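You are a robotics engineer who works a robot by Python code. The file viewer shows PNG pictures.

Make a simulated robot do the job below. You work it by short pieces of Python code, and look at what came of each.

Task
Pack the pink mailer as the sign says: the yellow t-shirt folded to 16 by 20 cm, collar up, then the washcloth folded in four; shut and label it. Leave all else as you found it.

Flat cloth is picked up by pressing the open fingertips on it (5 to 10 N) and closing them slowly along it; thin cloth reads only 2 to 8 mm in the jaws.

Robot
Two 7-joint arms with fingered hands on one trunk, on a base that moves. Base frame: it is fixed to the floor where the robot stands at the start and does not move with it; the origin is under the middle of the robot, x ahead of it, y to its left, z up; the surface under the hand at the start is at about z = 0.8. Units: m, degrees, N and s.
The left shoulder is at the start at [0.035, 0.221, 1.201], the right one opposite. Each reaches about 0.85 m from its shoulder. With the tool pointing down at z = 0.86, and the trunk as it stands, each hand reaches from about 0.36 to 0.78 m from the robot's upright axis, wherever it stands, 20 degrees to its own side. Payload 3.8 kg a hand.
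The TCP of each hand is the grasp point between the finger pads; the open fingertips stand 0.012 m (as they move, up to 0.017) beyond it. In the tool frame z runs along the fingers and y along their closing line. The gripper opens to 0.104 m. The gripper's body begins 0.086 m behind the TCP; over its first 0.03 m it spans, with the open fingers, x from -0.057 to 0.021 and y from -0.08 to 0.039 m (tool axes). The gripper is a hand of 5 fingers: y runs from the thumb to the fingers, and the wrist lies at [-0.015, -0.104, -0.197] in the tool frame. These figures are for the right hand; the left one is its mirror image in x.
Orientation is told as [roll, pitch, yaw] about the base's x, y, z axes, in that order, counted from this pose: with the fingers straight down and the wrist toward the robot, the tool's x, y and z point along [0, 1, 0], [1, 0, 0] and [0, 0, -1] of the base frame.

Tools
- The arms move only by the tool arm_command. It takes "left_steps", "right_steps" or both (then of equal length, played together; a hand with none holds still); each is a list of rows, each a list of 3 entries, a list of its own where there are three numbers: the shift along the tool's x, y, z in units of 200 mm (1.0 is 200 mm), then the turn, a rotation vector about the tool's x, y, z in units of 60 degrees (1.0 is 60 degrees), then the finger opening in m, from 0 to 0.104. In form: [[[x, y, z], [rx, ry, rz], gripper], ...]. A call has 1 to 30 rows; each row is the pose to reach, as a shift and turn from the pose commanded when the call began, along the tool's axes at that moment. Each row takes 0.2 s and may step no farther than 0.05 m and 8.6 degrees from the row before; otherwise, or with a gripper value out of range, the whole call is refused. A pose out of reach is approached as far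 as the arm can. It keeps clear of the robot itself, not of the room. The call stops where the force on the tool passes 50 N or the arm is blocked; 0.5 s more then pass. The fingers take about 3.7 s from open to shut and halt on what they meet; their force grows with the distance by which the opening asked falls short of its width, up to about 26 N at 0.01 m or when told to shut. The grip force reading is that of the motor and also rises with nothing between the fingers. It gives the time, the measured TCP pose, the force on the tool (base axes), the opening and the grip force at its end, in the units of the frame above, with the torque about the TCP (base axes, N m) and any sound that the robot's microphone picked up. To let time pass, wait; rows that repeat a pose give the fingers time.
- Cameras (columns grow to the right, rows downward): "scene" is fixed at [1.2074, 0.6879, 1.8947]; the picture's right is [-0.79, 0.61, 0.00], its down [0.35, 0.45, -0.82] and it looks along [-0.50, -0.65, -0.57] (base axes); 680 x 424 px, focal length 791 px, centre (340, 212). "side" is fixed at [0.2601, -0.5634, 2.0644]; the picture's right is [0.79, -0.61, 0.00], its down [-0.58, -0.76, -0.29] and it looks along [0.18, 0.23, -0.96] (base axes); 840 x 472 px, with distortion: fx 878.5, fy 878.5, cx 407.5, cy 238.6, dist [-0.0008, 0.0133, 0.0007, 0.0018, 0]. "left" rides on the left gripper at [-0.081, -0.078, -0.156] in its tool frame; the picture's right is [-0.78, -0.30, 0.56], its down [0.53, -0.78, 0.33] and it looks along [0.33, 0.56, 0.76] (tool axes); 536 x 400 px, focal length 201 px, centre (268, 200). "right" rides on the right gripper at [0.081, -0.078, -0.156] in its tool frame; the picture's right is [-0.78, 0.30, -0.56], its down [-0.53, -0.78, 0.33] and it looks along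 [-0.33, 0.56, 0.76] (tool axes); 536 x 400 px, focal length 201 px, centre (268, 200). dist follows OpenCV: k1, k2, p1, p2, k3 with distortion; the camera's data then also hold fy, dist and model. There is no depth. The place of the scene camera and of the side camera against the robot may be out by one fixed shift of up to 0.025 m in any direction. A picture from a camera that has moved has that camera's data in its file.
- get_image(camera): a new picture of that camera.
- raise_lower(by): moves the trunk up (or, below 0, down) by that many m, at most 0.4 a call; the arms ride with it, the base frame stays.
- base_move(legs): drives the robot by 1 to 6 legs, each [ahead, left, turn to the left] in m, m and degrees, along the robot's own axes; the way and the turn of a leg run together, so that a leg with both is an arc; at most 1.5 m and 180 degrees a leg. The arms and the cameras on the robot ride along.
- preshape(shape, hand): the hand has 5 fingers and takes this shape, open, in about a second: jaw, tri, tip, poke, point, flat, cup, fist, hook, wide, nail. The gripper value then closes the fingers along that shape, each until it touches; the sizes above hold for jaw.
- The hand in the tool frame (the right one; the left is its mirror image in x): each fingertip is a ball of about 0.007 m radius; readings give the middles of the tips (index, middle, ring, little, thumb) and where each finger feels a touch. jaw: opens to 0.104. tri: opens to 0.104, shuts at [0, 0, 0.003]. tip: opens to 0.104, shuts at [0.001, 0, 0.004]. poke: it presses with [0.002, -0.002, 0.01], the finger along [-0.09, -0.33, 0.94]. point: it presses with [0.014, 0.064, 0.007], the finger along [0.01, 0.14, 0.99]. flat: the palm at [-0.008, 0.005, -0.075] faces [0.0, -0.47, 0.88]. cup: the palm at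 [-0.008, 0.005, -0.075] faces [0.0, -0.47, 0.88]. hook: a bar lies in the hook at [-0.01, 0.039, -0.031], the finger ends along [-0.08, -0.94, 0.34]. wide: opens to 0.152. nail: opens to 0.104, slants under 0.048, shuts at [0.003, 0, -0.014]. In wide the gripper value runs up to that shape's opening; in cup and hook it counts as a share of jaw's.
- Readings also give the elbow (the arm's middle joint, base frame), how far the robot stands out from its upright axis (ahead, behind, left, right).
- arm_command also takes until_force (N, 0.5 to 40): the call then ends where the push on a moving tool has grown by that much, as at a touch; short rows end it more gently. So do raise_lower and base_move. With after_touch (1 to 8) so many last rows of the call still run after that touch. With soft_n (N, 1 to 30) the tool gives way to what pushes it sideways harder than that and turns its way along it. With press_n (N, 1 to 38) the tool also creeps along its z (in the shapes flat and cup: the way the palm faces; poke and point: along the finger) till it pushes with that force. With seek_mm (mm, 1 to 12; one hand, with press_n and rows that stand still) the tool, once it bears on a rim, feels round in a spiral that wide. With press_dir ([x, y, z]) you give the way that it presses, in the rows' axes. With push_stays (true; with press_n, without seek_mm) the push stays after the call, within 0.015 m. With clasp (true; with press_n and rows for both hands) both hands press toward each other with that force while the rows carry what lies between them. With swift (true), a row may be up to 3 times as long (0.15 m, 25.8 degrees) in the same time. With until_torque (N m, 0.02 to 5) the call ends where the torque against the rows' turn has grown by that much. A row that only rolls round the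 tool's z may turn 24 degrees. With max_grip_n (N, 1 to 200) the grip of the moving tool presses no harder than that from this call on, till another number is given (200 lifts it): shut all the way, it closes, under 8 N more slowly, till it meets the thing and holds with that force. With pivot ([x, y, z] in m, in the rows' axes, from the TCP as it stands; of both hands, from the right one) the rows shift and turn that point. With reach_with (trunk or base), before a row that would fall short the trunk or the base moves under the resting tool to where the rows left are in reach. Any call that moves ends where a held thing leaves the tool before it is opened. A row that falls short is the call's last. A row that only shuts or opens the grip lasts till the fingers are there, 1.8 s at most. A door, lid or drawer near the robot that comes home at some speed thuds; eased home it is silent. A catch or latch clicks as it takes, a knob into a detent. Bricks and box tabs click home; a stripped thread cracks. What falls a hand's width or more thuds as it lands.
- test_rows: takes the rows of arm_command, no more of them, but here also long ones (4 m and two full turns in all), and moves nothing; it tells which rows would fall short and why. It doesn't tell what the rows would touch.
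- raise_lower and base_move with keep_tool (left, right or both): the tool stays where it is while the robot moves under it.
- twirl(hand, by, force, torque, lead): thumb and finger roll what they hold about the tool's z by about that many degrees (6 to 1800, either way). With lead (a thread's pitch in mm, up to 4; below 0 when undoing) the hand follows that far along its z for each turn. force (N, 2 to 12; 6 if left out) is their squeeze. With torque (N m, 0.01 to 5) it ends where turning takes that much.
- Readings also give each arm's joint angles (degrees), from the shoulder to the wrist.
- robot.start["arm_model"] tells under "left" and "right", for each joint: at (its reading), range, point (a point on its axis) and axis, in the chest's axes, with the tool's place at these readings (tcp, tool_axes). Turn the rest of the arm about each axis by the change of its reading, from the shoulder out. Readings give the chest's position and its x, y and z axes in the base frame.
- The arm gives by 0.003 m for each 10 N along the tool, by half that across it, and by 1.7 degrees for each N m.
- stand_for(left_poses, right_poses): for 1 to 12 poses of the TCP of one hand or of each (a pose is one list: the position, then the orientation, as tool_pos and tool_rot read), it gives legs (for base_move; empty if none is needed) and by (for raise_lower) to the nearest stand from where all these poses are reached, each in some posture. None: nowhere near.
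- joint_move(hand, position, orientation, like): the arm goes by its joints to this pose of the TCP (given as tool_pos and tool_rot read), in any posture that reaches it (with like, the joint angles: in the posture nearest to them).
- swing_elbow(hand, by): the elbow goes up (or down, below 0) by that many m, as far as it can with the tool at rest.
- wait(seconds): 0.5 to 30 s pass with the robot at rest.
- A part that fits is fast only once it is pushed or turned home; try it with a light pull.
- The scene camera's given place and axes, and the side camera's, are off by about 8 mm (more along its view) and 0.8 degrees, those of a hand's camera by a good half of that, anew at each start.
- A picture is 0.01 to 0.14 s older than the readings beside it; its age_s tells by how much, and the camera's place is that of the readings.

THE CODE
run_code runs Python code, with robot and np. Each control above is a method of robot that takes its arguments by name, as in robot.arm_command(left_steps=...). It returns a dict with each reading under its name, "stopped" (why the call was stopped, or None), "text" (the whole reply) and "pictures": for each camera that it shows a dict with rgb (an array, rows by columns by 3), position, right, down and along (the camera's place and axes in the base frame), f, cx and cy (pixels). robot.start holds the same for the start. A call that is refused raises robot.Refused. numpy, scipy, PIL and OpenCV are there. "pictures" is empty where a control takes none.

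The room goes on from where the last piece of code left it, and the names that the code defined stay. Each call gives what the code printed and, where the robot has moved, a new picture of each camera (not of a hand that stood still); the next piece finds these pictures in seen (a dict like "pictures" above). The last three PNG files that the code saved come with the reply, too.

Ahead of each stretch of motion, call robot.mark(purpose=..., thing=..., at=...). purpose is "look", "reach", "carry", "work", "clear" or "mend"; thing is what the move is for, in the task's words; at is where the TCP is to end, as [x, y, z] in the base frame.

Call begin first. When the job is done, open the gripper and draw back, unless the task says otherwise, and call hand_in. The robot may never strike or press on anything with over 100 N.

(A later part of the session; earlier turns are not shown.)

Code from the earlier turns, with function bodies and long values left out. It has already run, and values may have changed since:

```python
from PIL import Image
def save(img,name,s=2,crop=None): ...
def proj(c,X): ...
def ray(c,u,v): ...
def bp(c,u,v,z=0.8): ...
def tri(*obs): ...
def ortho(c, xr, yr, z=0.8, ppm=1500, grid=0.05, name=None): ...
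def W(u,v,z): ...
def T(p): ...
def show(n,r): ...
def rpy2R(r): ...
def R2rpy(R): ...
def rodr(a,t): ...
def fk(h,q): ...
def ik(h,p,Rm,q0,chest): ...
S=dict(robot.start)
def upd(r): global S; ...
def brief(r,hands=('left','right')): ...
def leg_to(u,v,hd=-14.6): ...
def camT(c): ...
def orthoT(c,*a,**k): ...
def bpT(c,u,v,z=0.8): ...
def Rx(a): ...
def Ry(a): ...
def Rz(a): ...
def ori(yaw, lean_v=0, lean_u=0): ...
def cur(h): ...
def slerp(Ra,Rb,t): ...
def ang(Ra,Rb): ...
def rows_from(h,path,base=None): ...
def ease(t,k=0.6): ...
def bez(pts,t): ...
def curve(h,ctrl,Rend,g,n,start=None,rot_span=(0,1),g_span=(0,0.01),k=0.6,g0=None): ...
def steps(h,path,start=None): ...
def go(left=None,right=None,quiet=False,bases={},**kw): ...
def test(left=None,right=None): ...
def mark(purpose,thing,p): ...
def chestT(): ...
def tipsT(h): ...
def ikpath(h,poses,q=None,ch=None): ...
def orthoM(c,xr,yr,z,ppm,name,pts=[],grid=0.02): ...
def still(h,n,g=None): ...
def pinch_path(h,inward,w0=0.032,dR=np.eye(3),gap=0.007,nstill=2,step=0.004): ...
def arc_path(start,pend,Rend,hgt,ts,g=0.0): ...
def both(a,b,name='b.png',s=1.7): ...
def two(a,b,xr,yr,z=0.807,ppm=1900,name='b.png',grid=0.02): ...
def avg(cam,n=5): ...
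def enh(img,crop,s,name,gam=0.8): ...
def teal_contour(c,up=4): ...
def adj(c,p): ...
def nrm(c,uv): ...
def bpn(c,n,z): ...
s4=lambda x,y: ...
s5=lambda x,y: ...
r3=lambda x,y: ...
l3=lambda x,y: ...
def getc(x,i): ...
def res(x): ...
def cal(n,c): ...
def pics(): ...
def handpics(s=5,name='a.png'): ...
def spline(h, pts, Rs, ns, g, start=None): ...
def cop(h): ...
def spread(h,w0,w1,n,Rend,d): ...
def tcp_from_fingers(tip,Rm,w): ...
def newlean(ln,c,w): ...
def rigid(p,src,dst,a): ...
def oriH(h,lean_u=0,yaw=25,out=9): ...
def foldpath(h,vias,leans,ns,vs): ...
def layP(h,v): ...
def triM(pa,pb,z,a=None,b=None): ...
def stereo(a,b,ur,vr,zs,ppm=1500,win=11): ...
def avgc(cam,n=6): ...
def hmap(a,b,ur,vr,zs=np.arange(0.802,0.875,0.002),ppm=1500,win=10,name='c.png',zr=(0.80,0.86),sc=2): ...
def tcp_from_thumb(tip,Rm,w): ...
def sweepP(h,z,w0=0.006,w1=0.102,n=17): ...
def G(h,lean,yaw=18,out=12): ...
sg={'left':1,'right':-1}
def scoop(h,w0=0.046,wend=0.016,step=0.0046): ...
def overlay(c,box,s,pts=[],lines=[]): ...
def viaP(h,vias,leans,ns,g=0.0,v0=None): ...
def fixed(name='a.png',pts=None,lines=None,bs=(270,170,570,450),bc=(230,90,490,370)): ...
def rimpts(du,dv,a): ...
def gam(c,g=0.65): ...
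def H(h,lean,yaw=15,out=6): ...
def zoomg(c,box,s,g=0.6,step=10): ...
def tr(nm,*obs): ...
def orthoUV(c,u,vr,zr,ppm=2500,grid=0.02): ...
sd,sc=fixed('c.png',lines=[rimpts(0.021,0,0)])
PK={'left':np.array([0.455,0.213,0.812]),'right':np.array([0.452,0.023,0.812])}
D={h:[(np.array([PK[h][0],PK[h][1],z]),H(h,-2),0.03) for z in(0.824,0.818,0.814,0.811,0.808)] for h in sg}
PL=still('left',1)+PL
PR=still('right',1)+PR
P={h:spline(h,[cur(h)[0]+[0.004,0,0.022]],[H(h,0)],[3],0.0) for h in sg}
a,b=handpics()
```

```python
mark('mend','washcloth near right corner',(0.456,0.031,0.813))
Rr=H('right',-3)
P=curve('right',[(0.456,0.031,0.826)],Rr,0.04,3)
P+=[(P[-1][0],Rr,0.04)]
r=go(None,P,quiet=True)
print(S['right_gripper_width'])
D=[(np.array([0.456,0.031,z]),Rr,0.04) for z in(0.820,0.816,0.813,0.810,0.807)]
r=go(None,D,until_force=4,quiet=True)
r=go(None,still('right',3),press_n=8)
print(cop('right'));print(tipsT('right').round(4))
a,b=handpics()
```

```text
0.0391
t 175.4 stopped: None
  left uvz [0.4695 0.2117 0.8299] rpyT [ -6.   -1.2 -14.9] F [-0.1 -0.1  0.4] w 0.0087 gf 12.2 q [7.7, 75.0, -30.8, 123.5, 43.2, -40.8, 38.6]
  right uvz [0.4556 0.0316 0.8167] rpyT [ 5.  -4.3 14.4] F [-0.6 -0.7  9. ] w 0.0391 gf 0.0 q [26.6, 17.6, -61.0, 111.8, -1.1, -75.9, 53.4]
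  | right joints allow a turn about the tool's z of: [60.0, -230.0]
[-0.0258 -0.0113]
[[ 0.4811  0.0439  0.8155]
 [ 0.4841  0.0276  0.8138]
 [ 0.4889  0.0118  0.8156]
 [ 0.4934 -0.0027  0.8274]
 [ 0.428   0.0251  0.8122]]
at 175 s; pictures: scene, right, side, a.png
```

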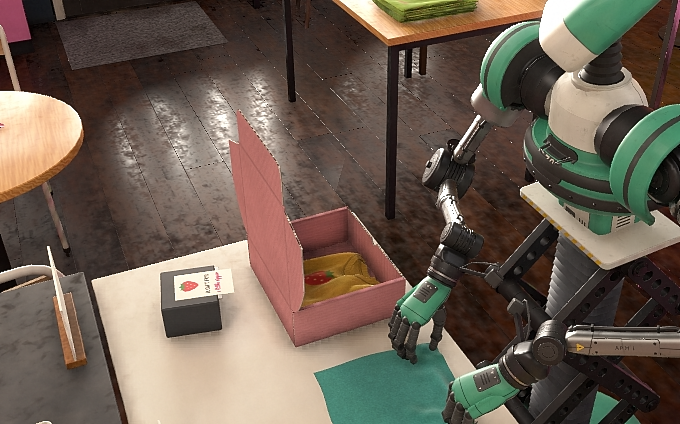

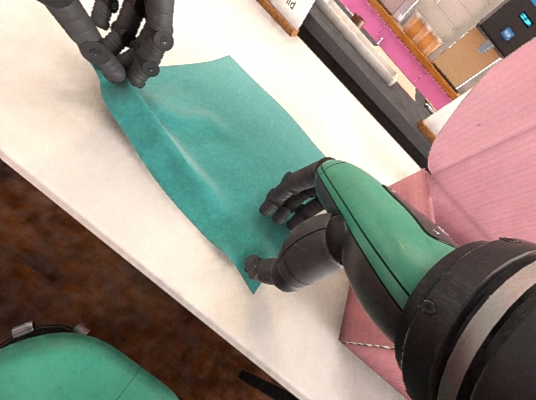

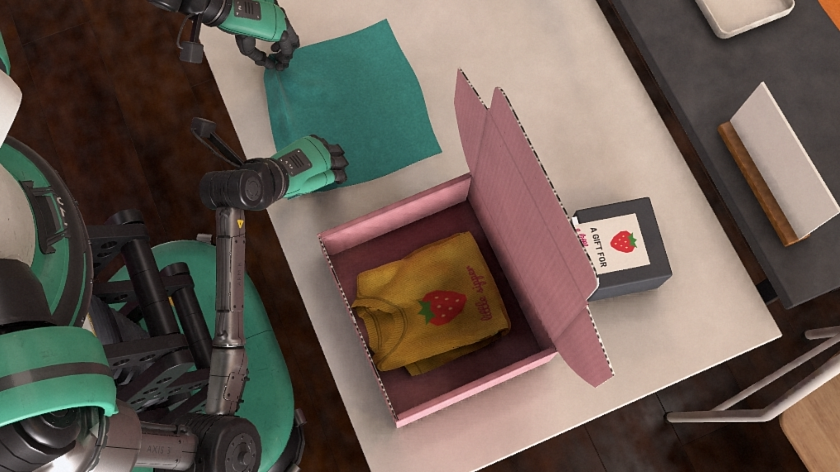

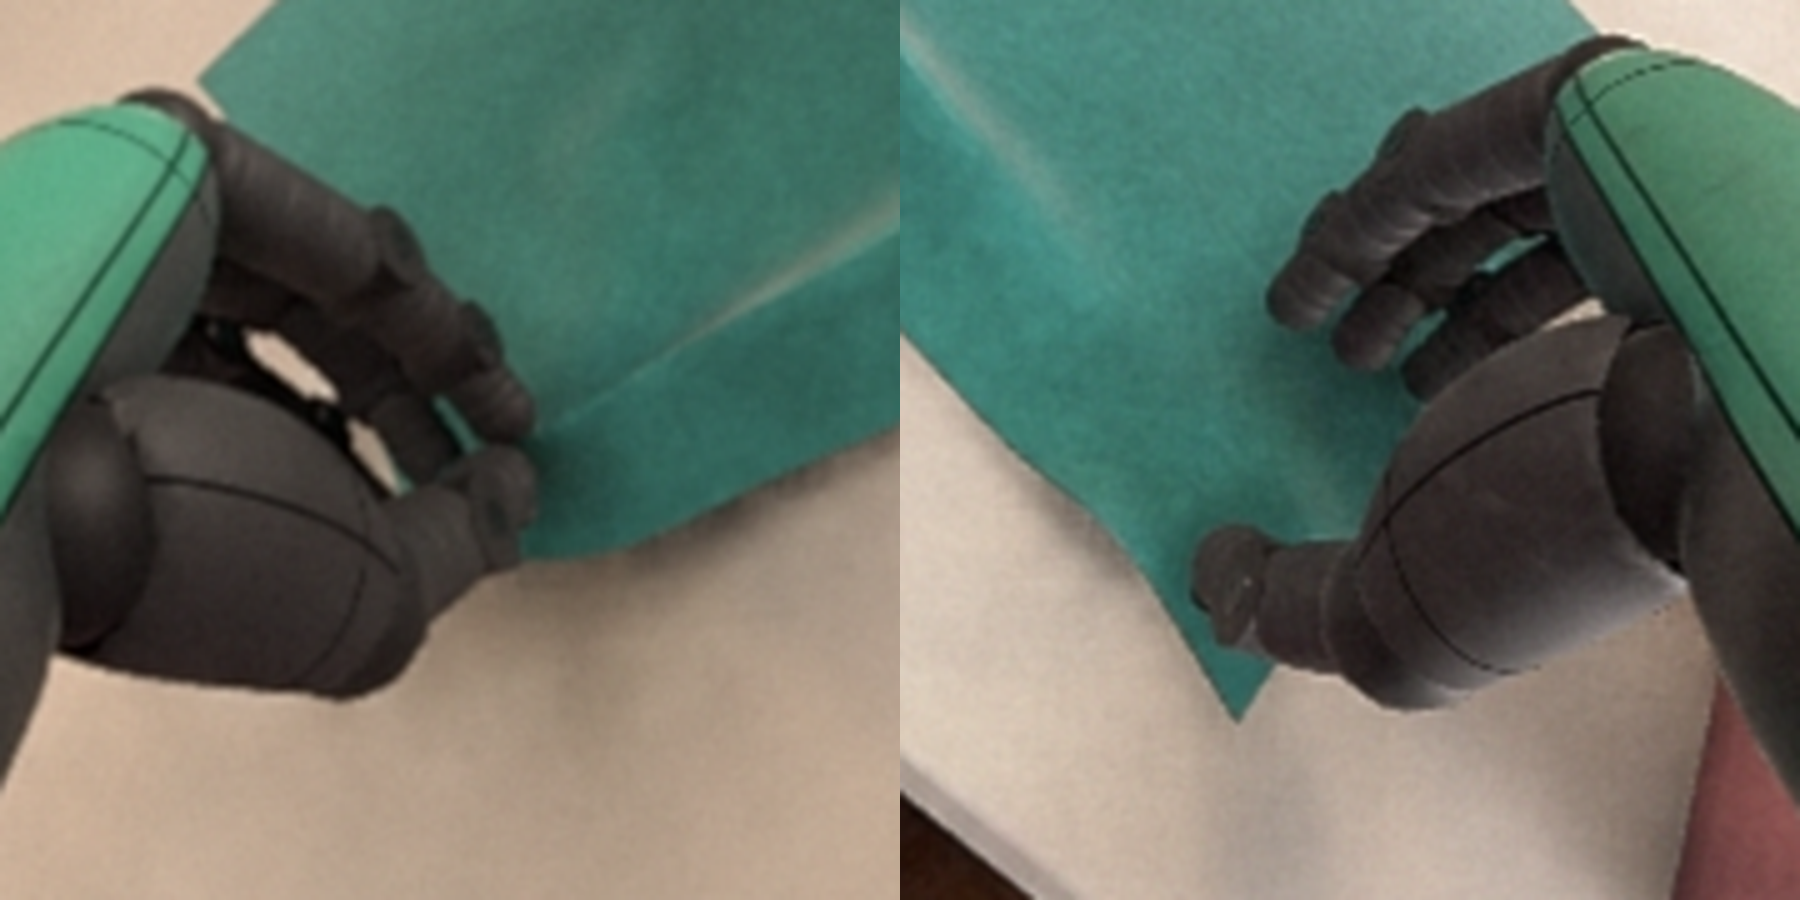

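```python
def pinch2(h,inward,w0,p0deg,p1deg,axis=Ry,gap=0.007,step=0.004,nstill=2,npre=2):
    p,Rm=cur(h);n=int(np.ceil(w0/step-1e-6));out=[(p,axis(p0deg)@Rm,w0)]*npre
    for i in range(1,n+1):
        w=max(w0*(1-i/n),0);s=i/n
        out.append((p+np.asarray(inward,float)*(w0-max(w,gap))/2,axis(p0deg+(p1deg-p0deg)*s)@Rm,w))
    return out+[out[-1]]*nstill
PR=pinch2('right',[0.8,0,0],0.04,2.0,-2.0)
r=go(None,PR,press_n=8,max_grip_n=12)
t=tipsT('right');print(cop('right'),np.linalg.norm(t[0]-t[4]),np.linalg.norm(t[1]-t[4]));print(t.round(4))
a,b=handpics()
```

```text
t 178.7 stopped: None
  left uvz [0.4697 0.2117 0.8299] rpyT [ -6.   -1.2 -14.9] F [-0.1 -0.5  0.1] w 0.0087 gf 12.1 q [7.7, 75.0, -30.8, 123.5, 43.2, -40.8, 38.6]
  right uvz [0.4701 0.033  0.8123] rpyT [ 4.8 -6.8 14.5] F [ 0.2  1.  10.2] w 0.0114 gf 11.8 q [26.7, 17.5, -61.0, 109.6, -3.2, -72.5, 53.7]
  | right joints allow a turn about the tool's z of: [60.0, -230.0]
[ 0.012  -0.0111] 0.015591343752223553 0.020725588049558454
[[ 0.4794  0.0417  0.8117]
 [ 0.484   0.0252  0.811 ]
 [ 0.4849  0.0095  0.8109]
 [ 0.4897 -0.0069  0.8213]
 [ 0.4655  0.0346  0.8119]]
at 179 s; pictures: scene, right, side, a.png
```

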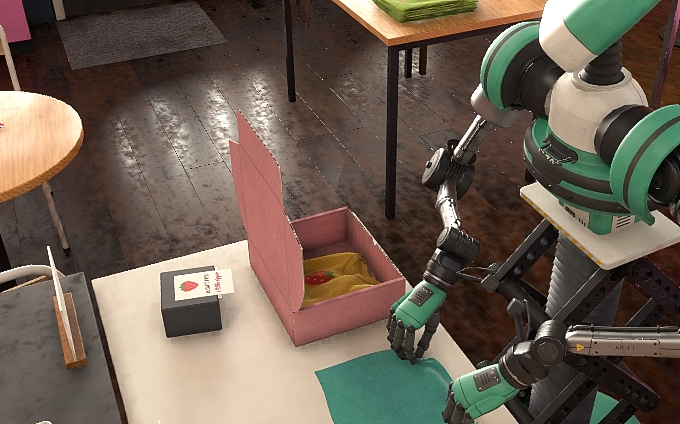

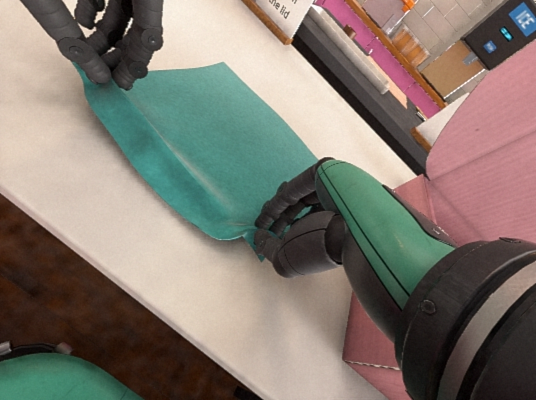

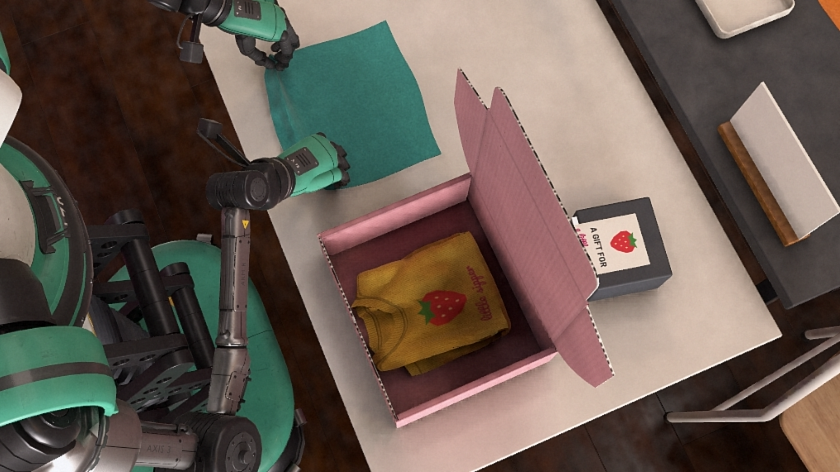

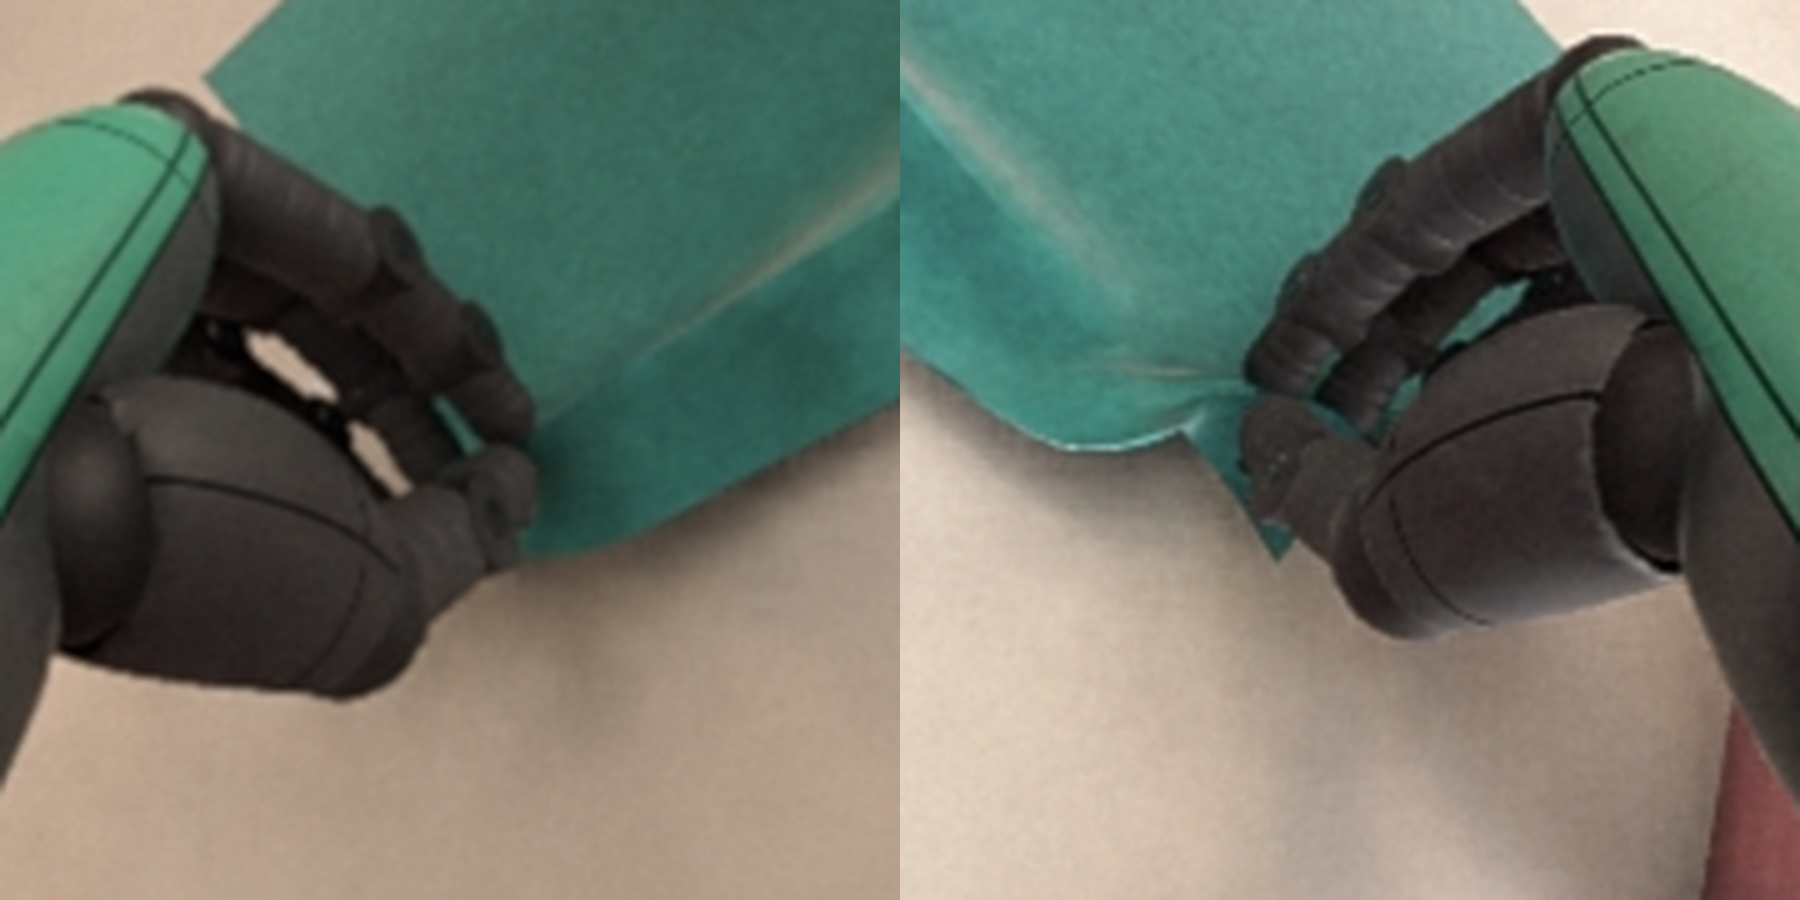

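```python
sd=avgc('side')
for nm,px in[('FL',(386,21)),('FR',(441,153.5))]: print(nm,bpT(sd,*px,0.802))
mark('work','washcloth first fold',(0.603,0.208,0.825))
PL=spline('left',[(0.476,0.212,0.838),(0.503,0.212,0.862),(0.536,0.211,0.872),(0.572,0.210,0.858)],[H('left',l) for l in(0,3,6,10)],[3,2,2,2],0.0)
PR=spline('right',[(0.474,0.031,0.836),(0.499,0.029,0.862),(0.531,0.027,0.872),(0.566,0.025,0.858)],[H('right',l) for l in(-2,3,6,10)],[3,2,2,2],0.0)
r=go(PL,PR)
for h in sg:
    t=tipsT(h);print(np.linalg.norm(t[0]-t[4]),np.linalg.norm(t[1]-t[4]))
a,b=handpics();two(a,b,(0.48,0.72),(-0.05,0.28),z=0.803,ppm=2700)
sd=avgc('side');Image.fromarray(orthoT(sd,(0.44,0.72),(-0.05,0.28),z=0.803,ppm=2700,grid=0.02)).save('c.png')
```

```text
FL [0.6665 0.231  0.802 ]
FR [ 0.6546 -0.015   0.802 ]
t 181.1 stopped: None
  left uvz [0.5722 0.2105 0.8577] rpyT [ -8.5   8.  -16. ] F [-0.1 -0.4 -0.1] w 0.0084 gf 12.0 q [35.9, 52.5, -36.3, 98.2, 59.7, -65.0, 15.5]
  right uvz [0.5656 0.0244 0.8529] rpyT [ 8.6  8.4 15.9] F [ 0.1  0.4 -0.1] w 0.0068 gf 12.6 q [42.9, 7.3, -47.7, 87.1, 23.5, -79.4, 36.5]
  | left joints allow a turn about the tool's z of: [110.0, -160.0]
  | right joints allow a turn about the tool's z of: [80.0, -100.0]
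0.016054282917651673 0.019013942252989087
0.016072647572817577 0.017623563771269366
at 181 s; pictures: scene, right, left, side, a.png, b.png, c.png
```

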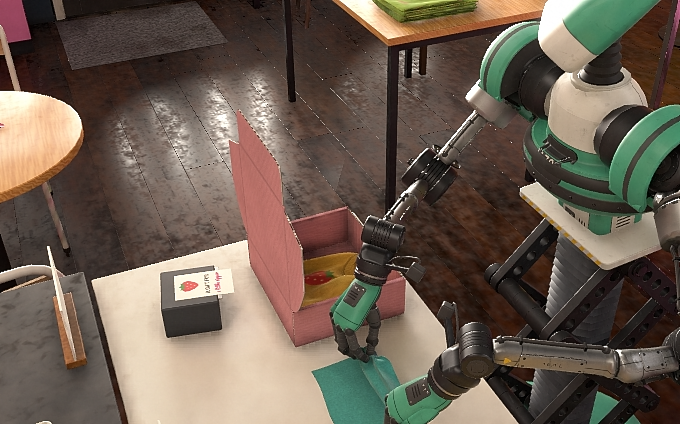

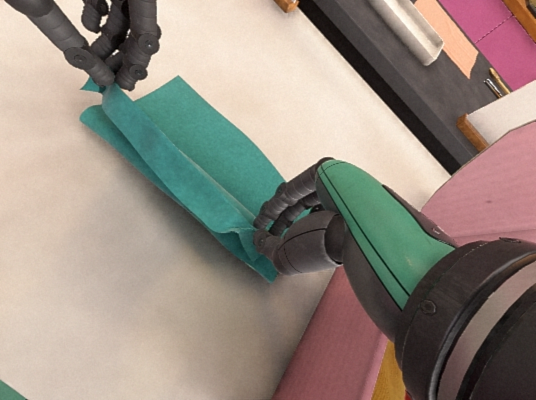

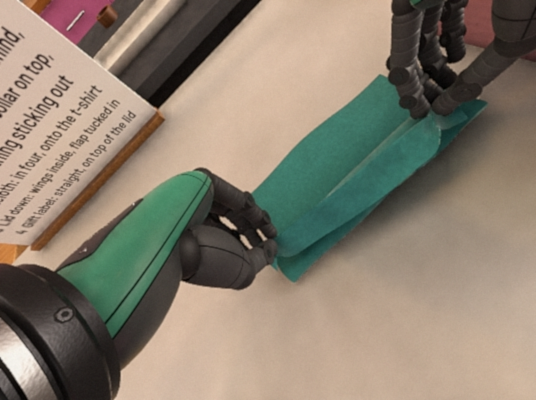

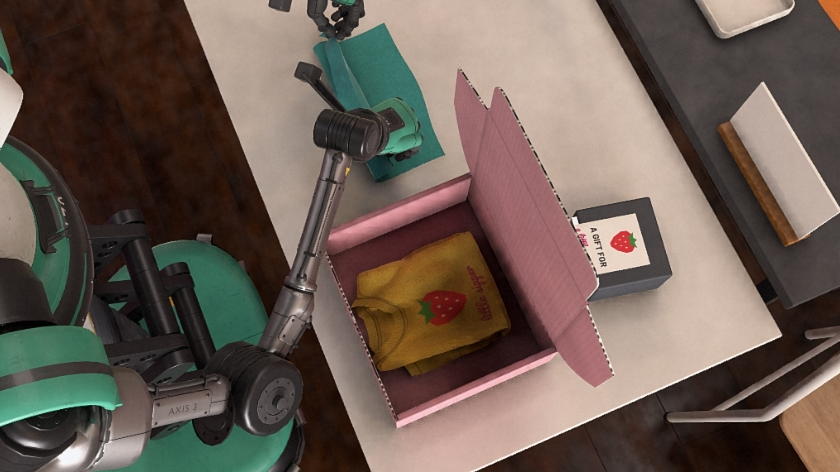

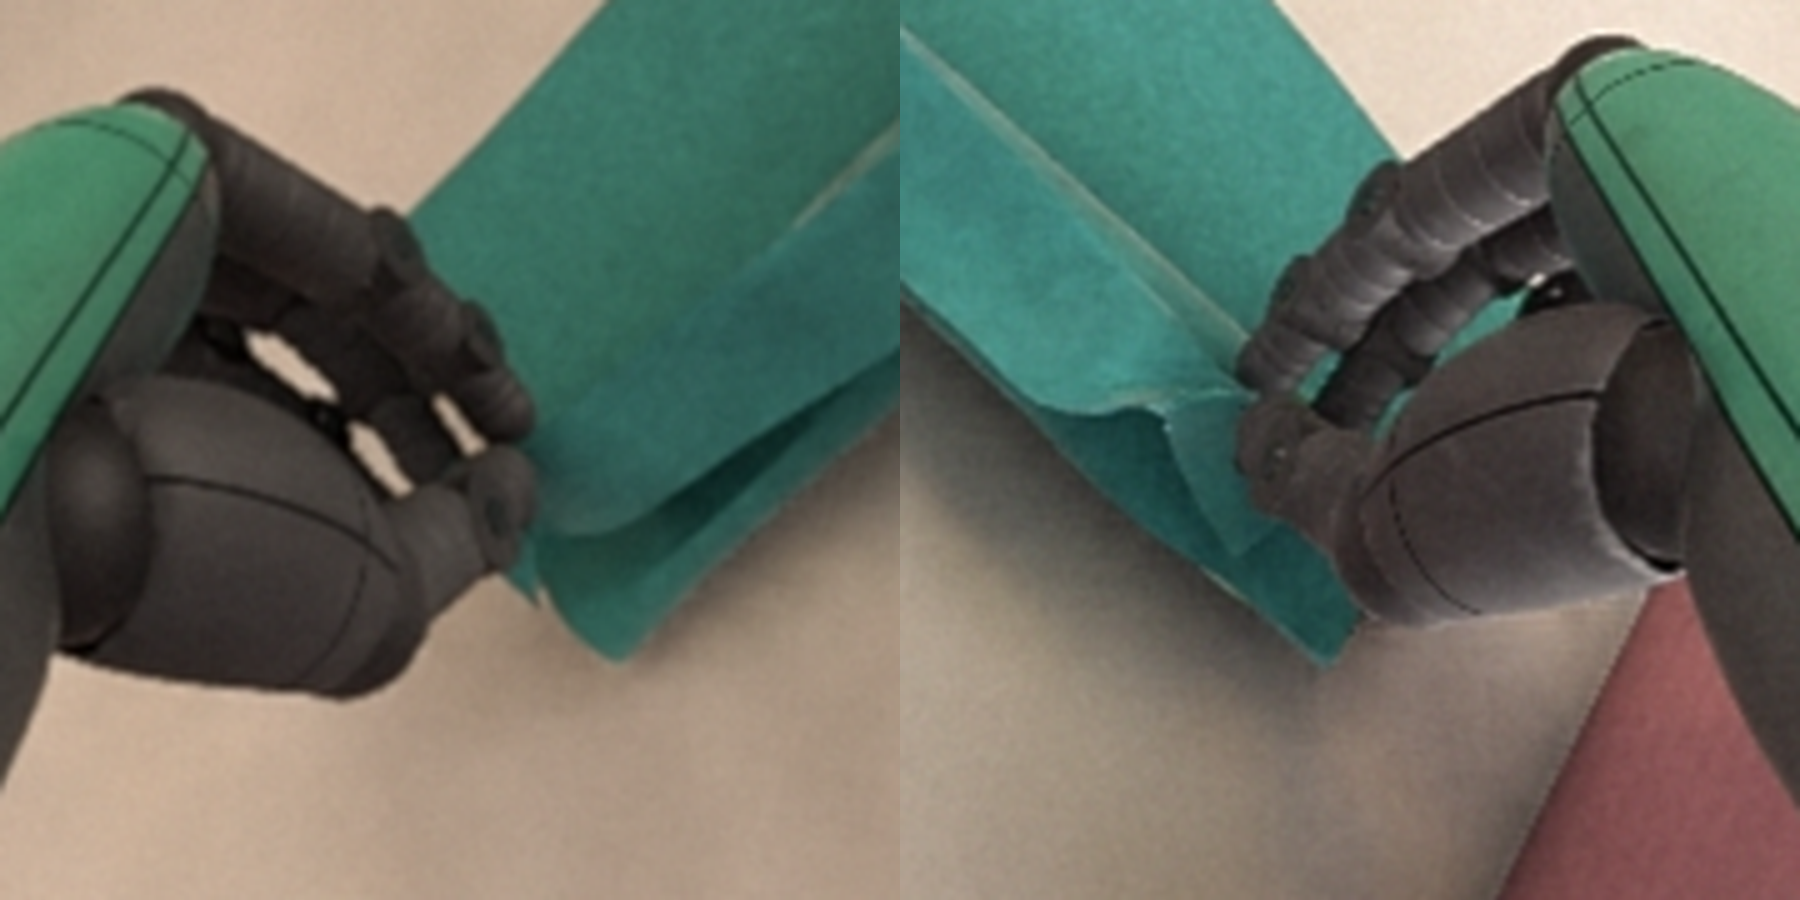

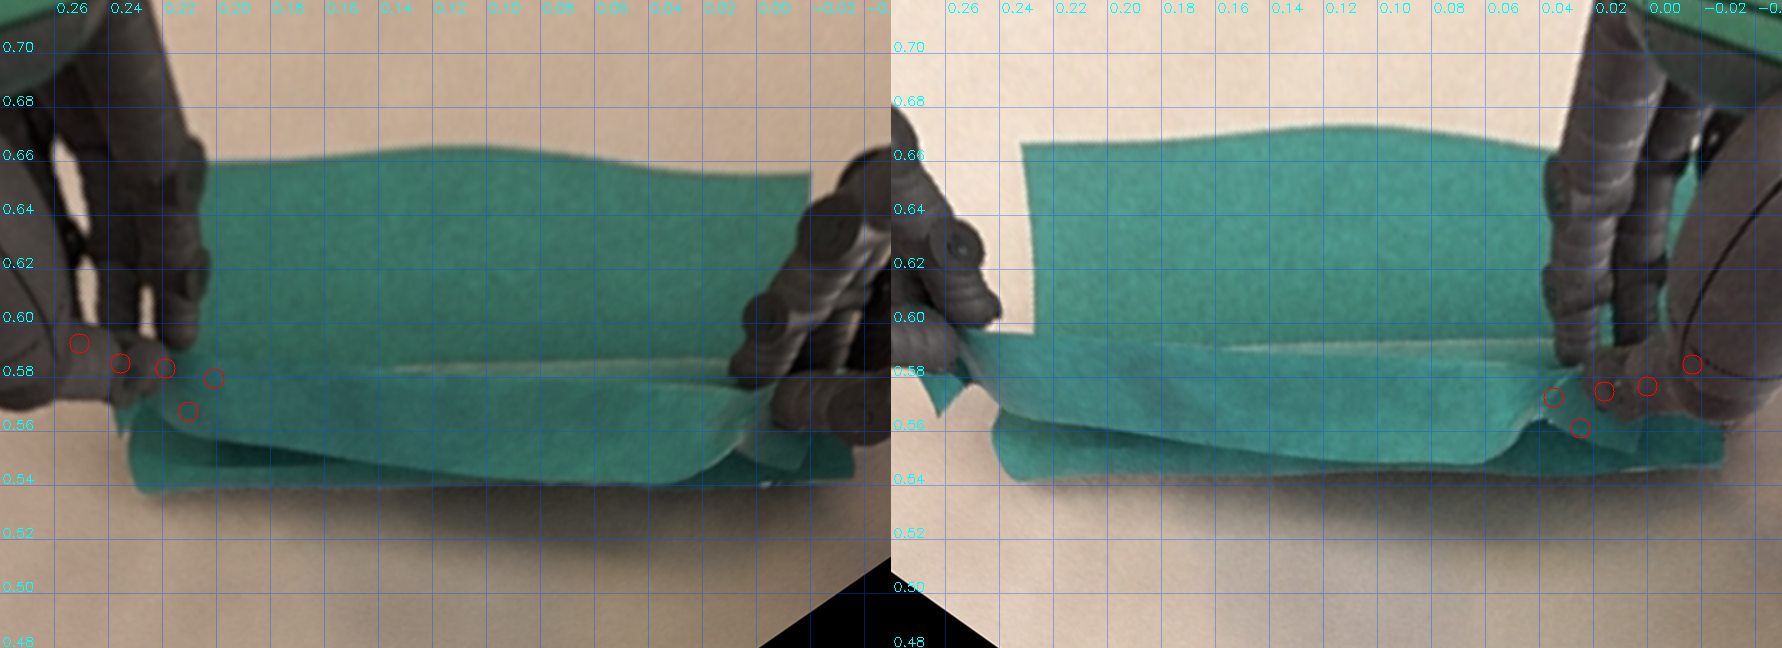

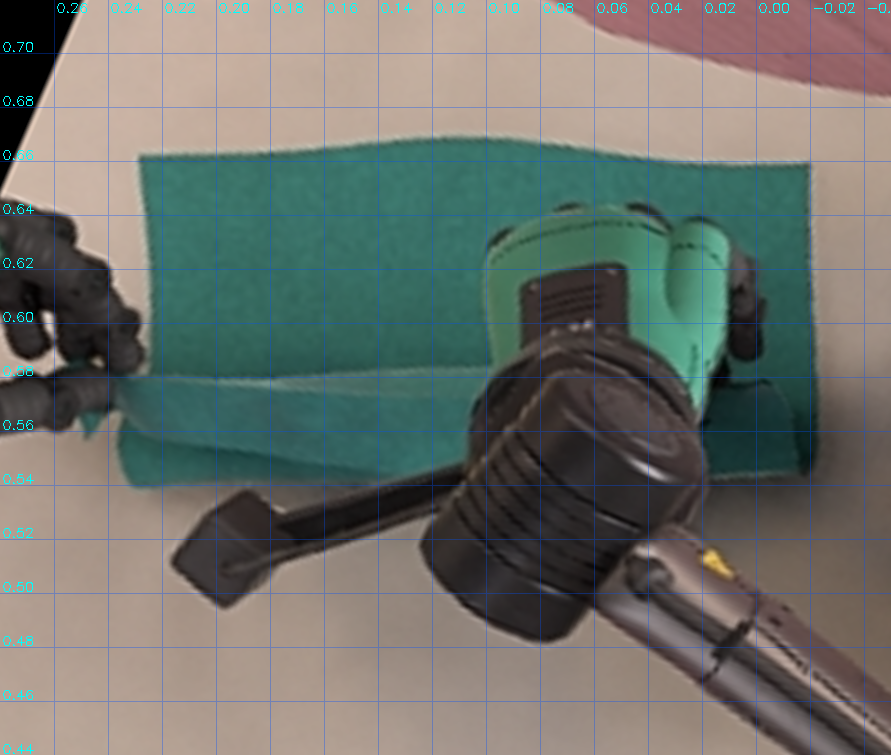

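```python
E={'left':np.array([0.602,0.206,0.822]),'right':np.array([0.597,0.019,0.822])}
P={}
for h in sg:
    p0=cur(h)[0];e=E[h]
    P[h]=spline(h,[(p0+e)/2+[0.005,0,0.003],e],[H(h,13),H(h,15)],[2,2],0.0)
    P[h]+=[(e,H(h,15),0.02)]
r=go(P['left'],P['right'])
a,b=handpics();two(a,b,(0.50,0.72),(-0.05,0.28),z=0.808,ppm=2700)
```

```text
t 183.2 stopped: None
  left uvz [0.6018 0.2052 0.8222] rpyT [-10.   12.9 -16.9] F [0.1 0.  0.1] w 0.0201 gf 0.1 q [42.3, 43.2, -39.9, 82.6, 60.0, -67.4, 8.6]
  right uvz [0.5975 0.0186 0.8211] rpyT [ 9.7 12.9 17.2] F [ 0.4 -0.3  0. ] w 0.0205 gf 0.0 q [47.2, 3.4, -46.0, 71.3, 28.5, -74.6, 29.3]
  | left joints allow a turn about the tool's z of: [70.0, -130.0]
  | right joints allow a turn about the tool's z of: [70.0, -70.0]
at 183 s; pictures: scene, right, left, side, a.png, b.png
```

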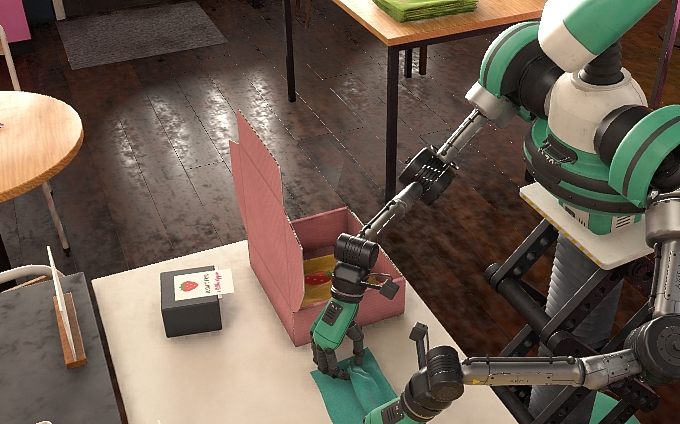

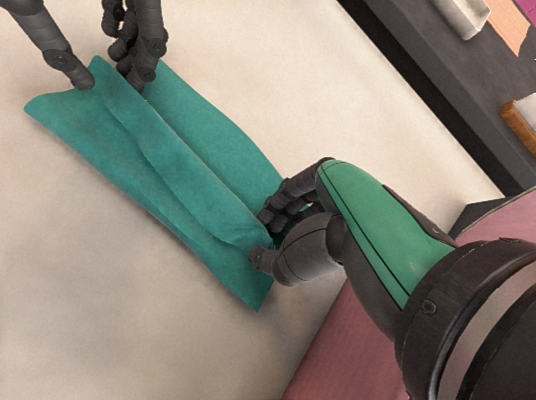

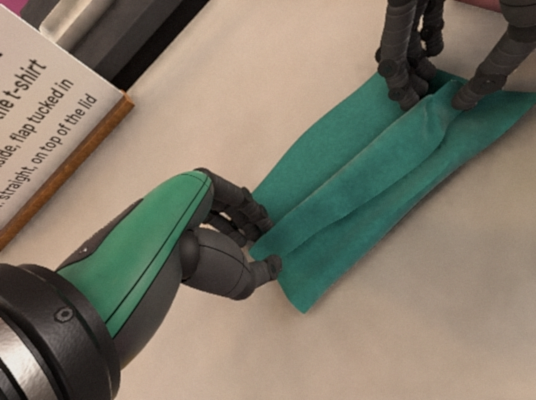

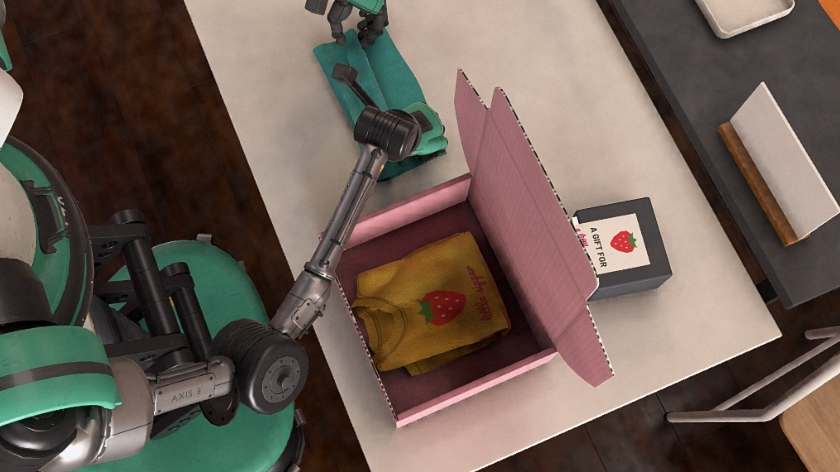

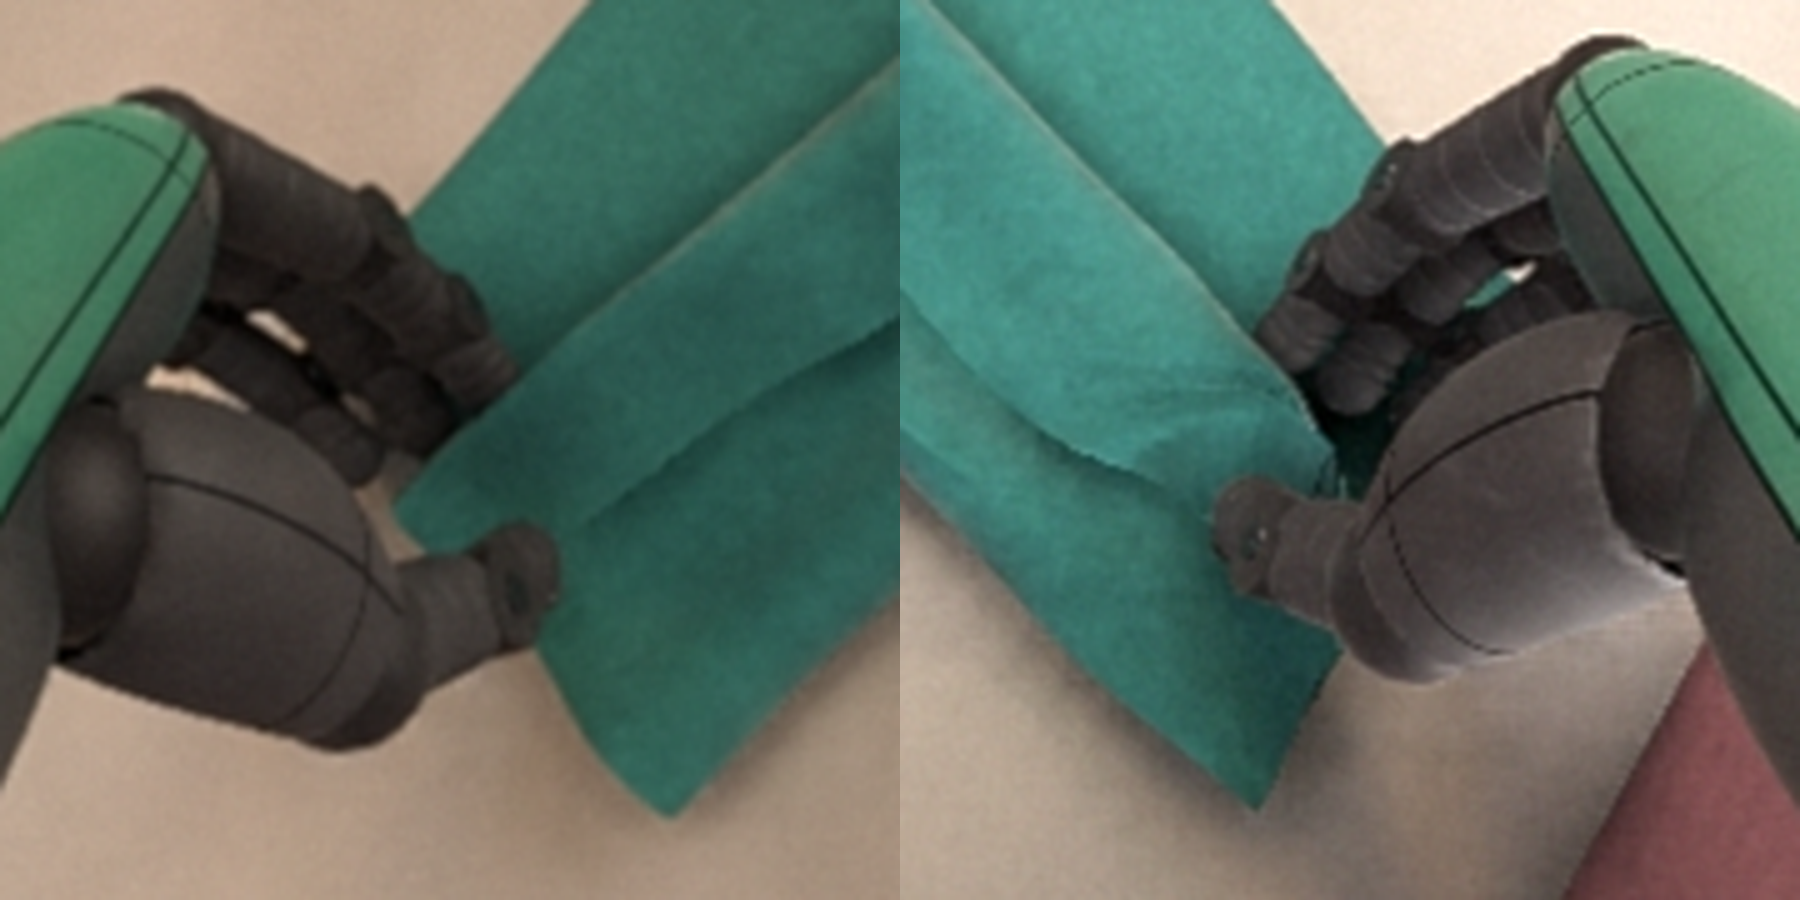

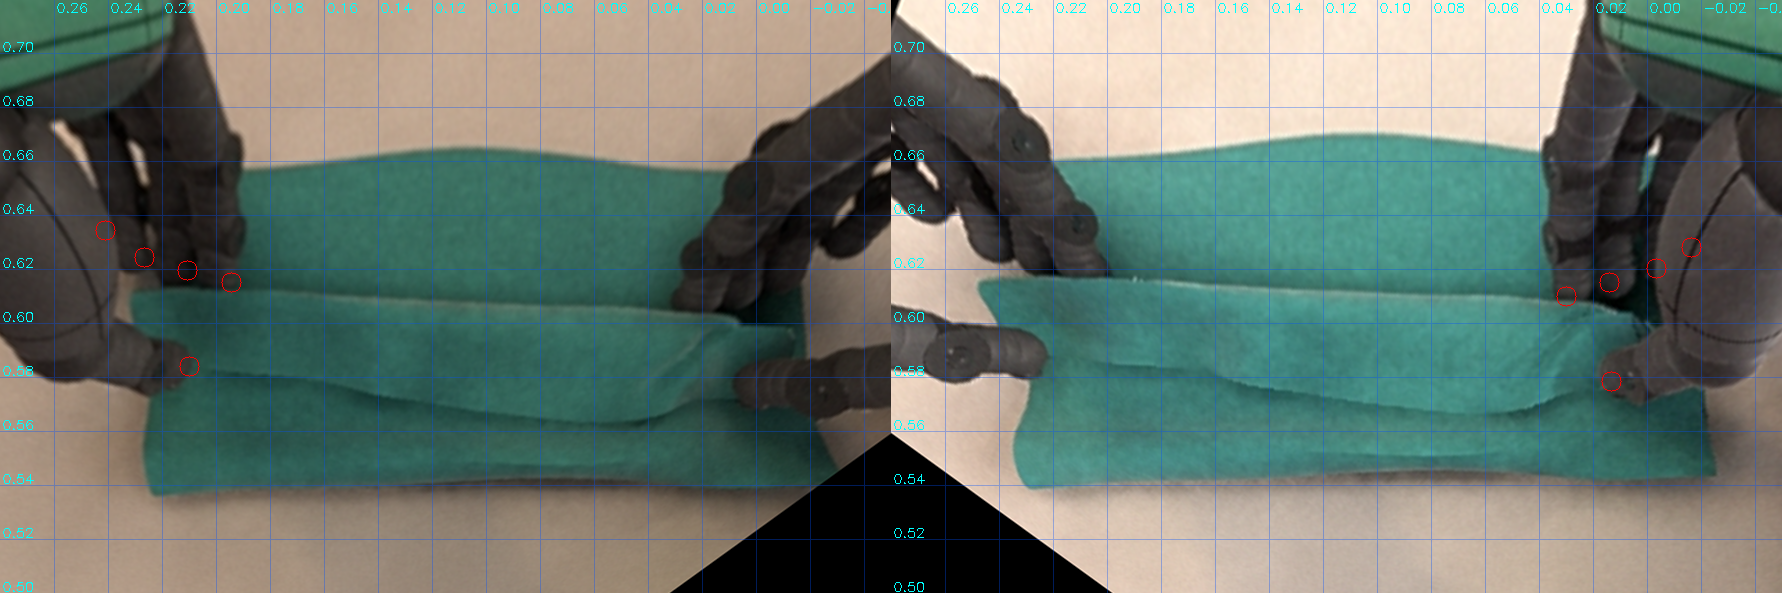

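```python
PL=spline('left',[(0.622,0.202,0.822),(0.66,0.196,0.823),(0.672,0.196,0.845),(0.63,0.20,0.89)],[H('left',5),H('left',0),H('left',0),H('left',3)],[2,3,2,3],0.02)
PR=spline('right',[(0.615,0.028,0.8215),(0.652,0.044,0.823),(0.662,0.05,0.845),(0.60,0.04,0.89)],[H('right',5,17,3),H('right',-4,20,0),H('right',-6,20,0),H('right',-3,17,3)],[2,3,2,3],0.02)
HB=np.array([[x,y,z] for x in(-0.058,0.022) for y,z in[(0.045,-0.03),(0.04,-0.086),(-0.03,-0.086),(-0.03,-0.13),(0.015,-0.13)]]+[[-0.05,-0.104,-0.197],[-0.05,-0.06,-0.2]])
for p,Rm,_ in PR[3:8]:
    X=HB@Rm.T+p;print(p.round(3),[tuple(x.round(3)) for x in X if x[0]>0.64 and x[1]<0.0])
print(steps('left',PL),steps('right',PR));test(PL,PR)
```

```text
[0.64  0.039 0.82 ] [(np.float64(0.701), np.float64(-0.002), np.float64(0.85)), (np.float64(0.695), np.float64(-0.004), np.float64(0.906)), (np.float64(0.671), np.float64(-0.013), np.float64(0.949))]
[0.652 0.044 0.823] [(np.float64(0.677), np.float64(-0.005), np.float64(0.955))]
[0.661 0.048 0.832] [(np.float64(0.645), np.float64(-0.017), np.float64(0.917)), (np.float64(0.642), np.float64(-0.017), np.float64(0.961)), (np.float64(0.684), np.float64(-0.001), np.float64(0.965))]
[0.662 0.05  0.845] [(np.float64(0.645), np.float64(-0.015), np.float64(0.93)), (np.float64(0.64), np.float64(-0.015), np.float64(0.973))]
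[0.65  0.049 0.859] [(np.float64(0.671), np.float64(-0.004), np.float64(0.991))]
(np.float64(0.0246), np.float64(5.1)) (np.float64(0.0318), np.float64(5.2))
every row is in reach
left fingertips at the last pose, as now bent (base frame): [[0.672, 0.021, 0.886], [0.68, 0.035, 0.885], [0.688, 0.05, 0.887], [0.699, 0.062, 0.897], [0.644, 0.044, 0.888]]
right fingertips at the last pose, as now bent (base frame): [[0.607, -0.106, 0.887], [0.608, -0.123, 0.887], [0.608, -0.14, 0.89], [0.61, -0.154, 0.902], [0.572, -0.113, 0.886]]
at 183 s; pictures: scene, side
```

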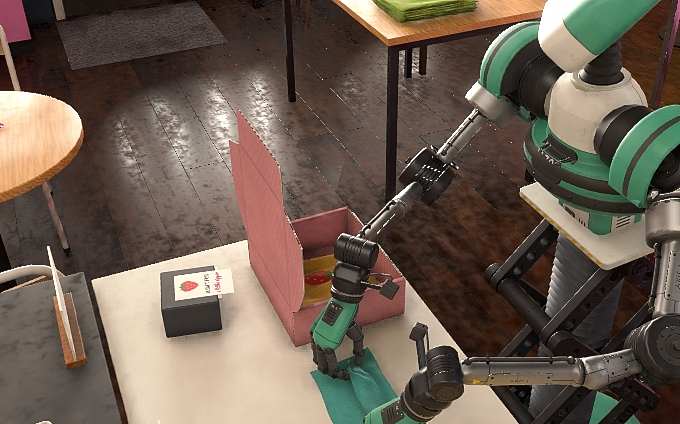

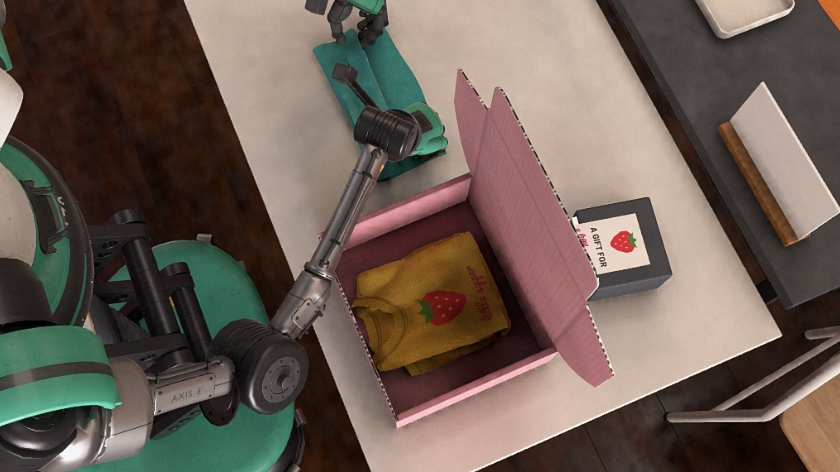

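```python
mark('work','washcloth edge (brush flat)',(0.66,0.196,0.823))
r=go(PL,PR)
a,b=pics();two(a,b,(0.50,0.74),(-0.05,0.28),z=0.806,ppm=2700)
sd=avgc('side');Image.fromarray(orthoT(sd,(0.50,0.74),(-0.05,0.28),z=0.806,ppm=2700,grid=0.02)).save('c.png')
```

```text
t 185.7 stopped: None
  left uvz [0.6291 0.2003 0.8898] rpyT [ -6.1   1.2 -15.3] F [-0.2 -0.6 -0.1] w 0.0201 gf 0.0 q [42.0, 46.3, -36.1, 92.5, 54.6, -63.7, 13.6]
  right uvz [0.5993 0.0402 0.8901] rpyT [ 2.  -3.8 16.8] F [-0.2  0.3  0.1] w 0.0205 gf 0.0 q [45.9, 5.9, -51.1, 88.3, 13.3, -75.3, 37.4]
  | left joints allow a turn about the tool's z of: [90.0, -140.0]
  | right joints allow a turn about the tool's z of: [70.0, -110.0]
at 186 s; pictures: scene, right, left, side, b.png, c.png
```

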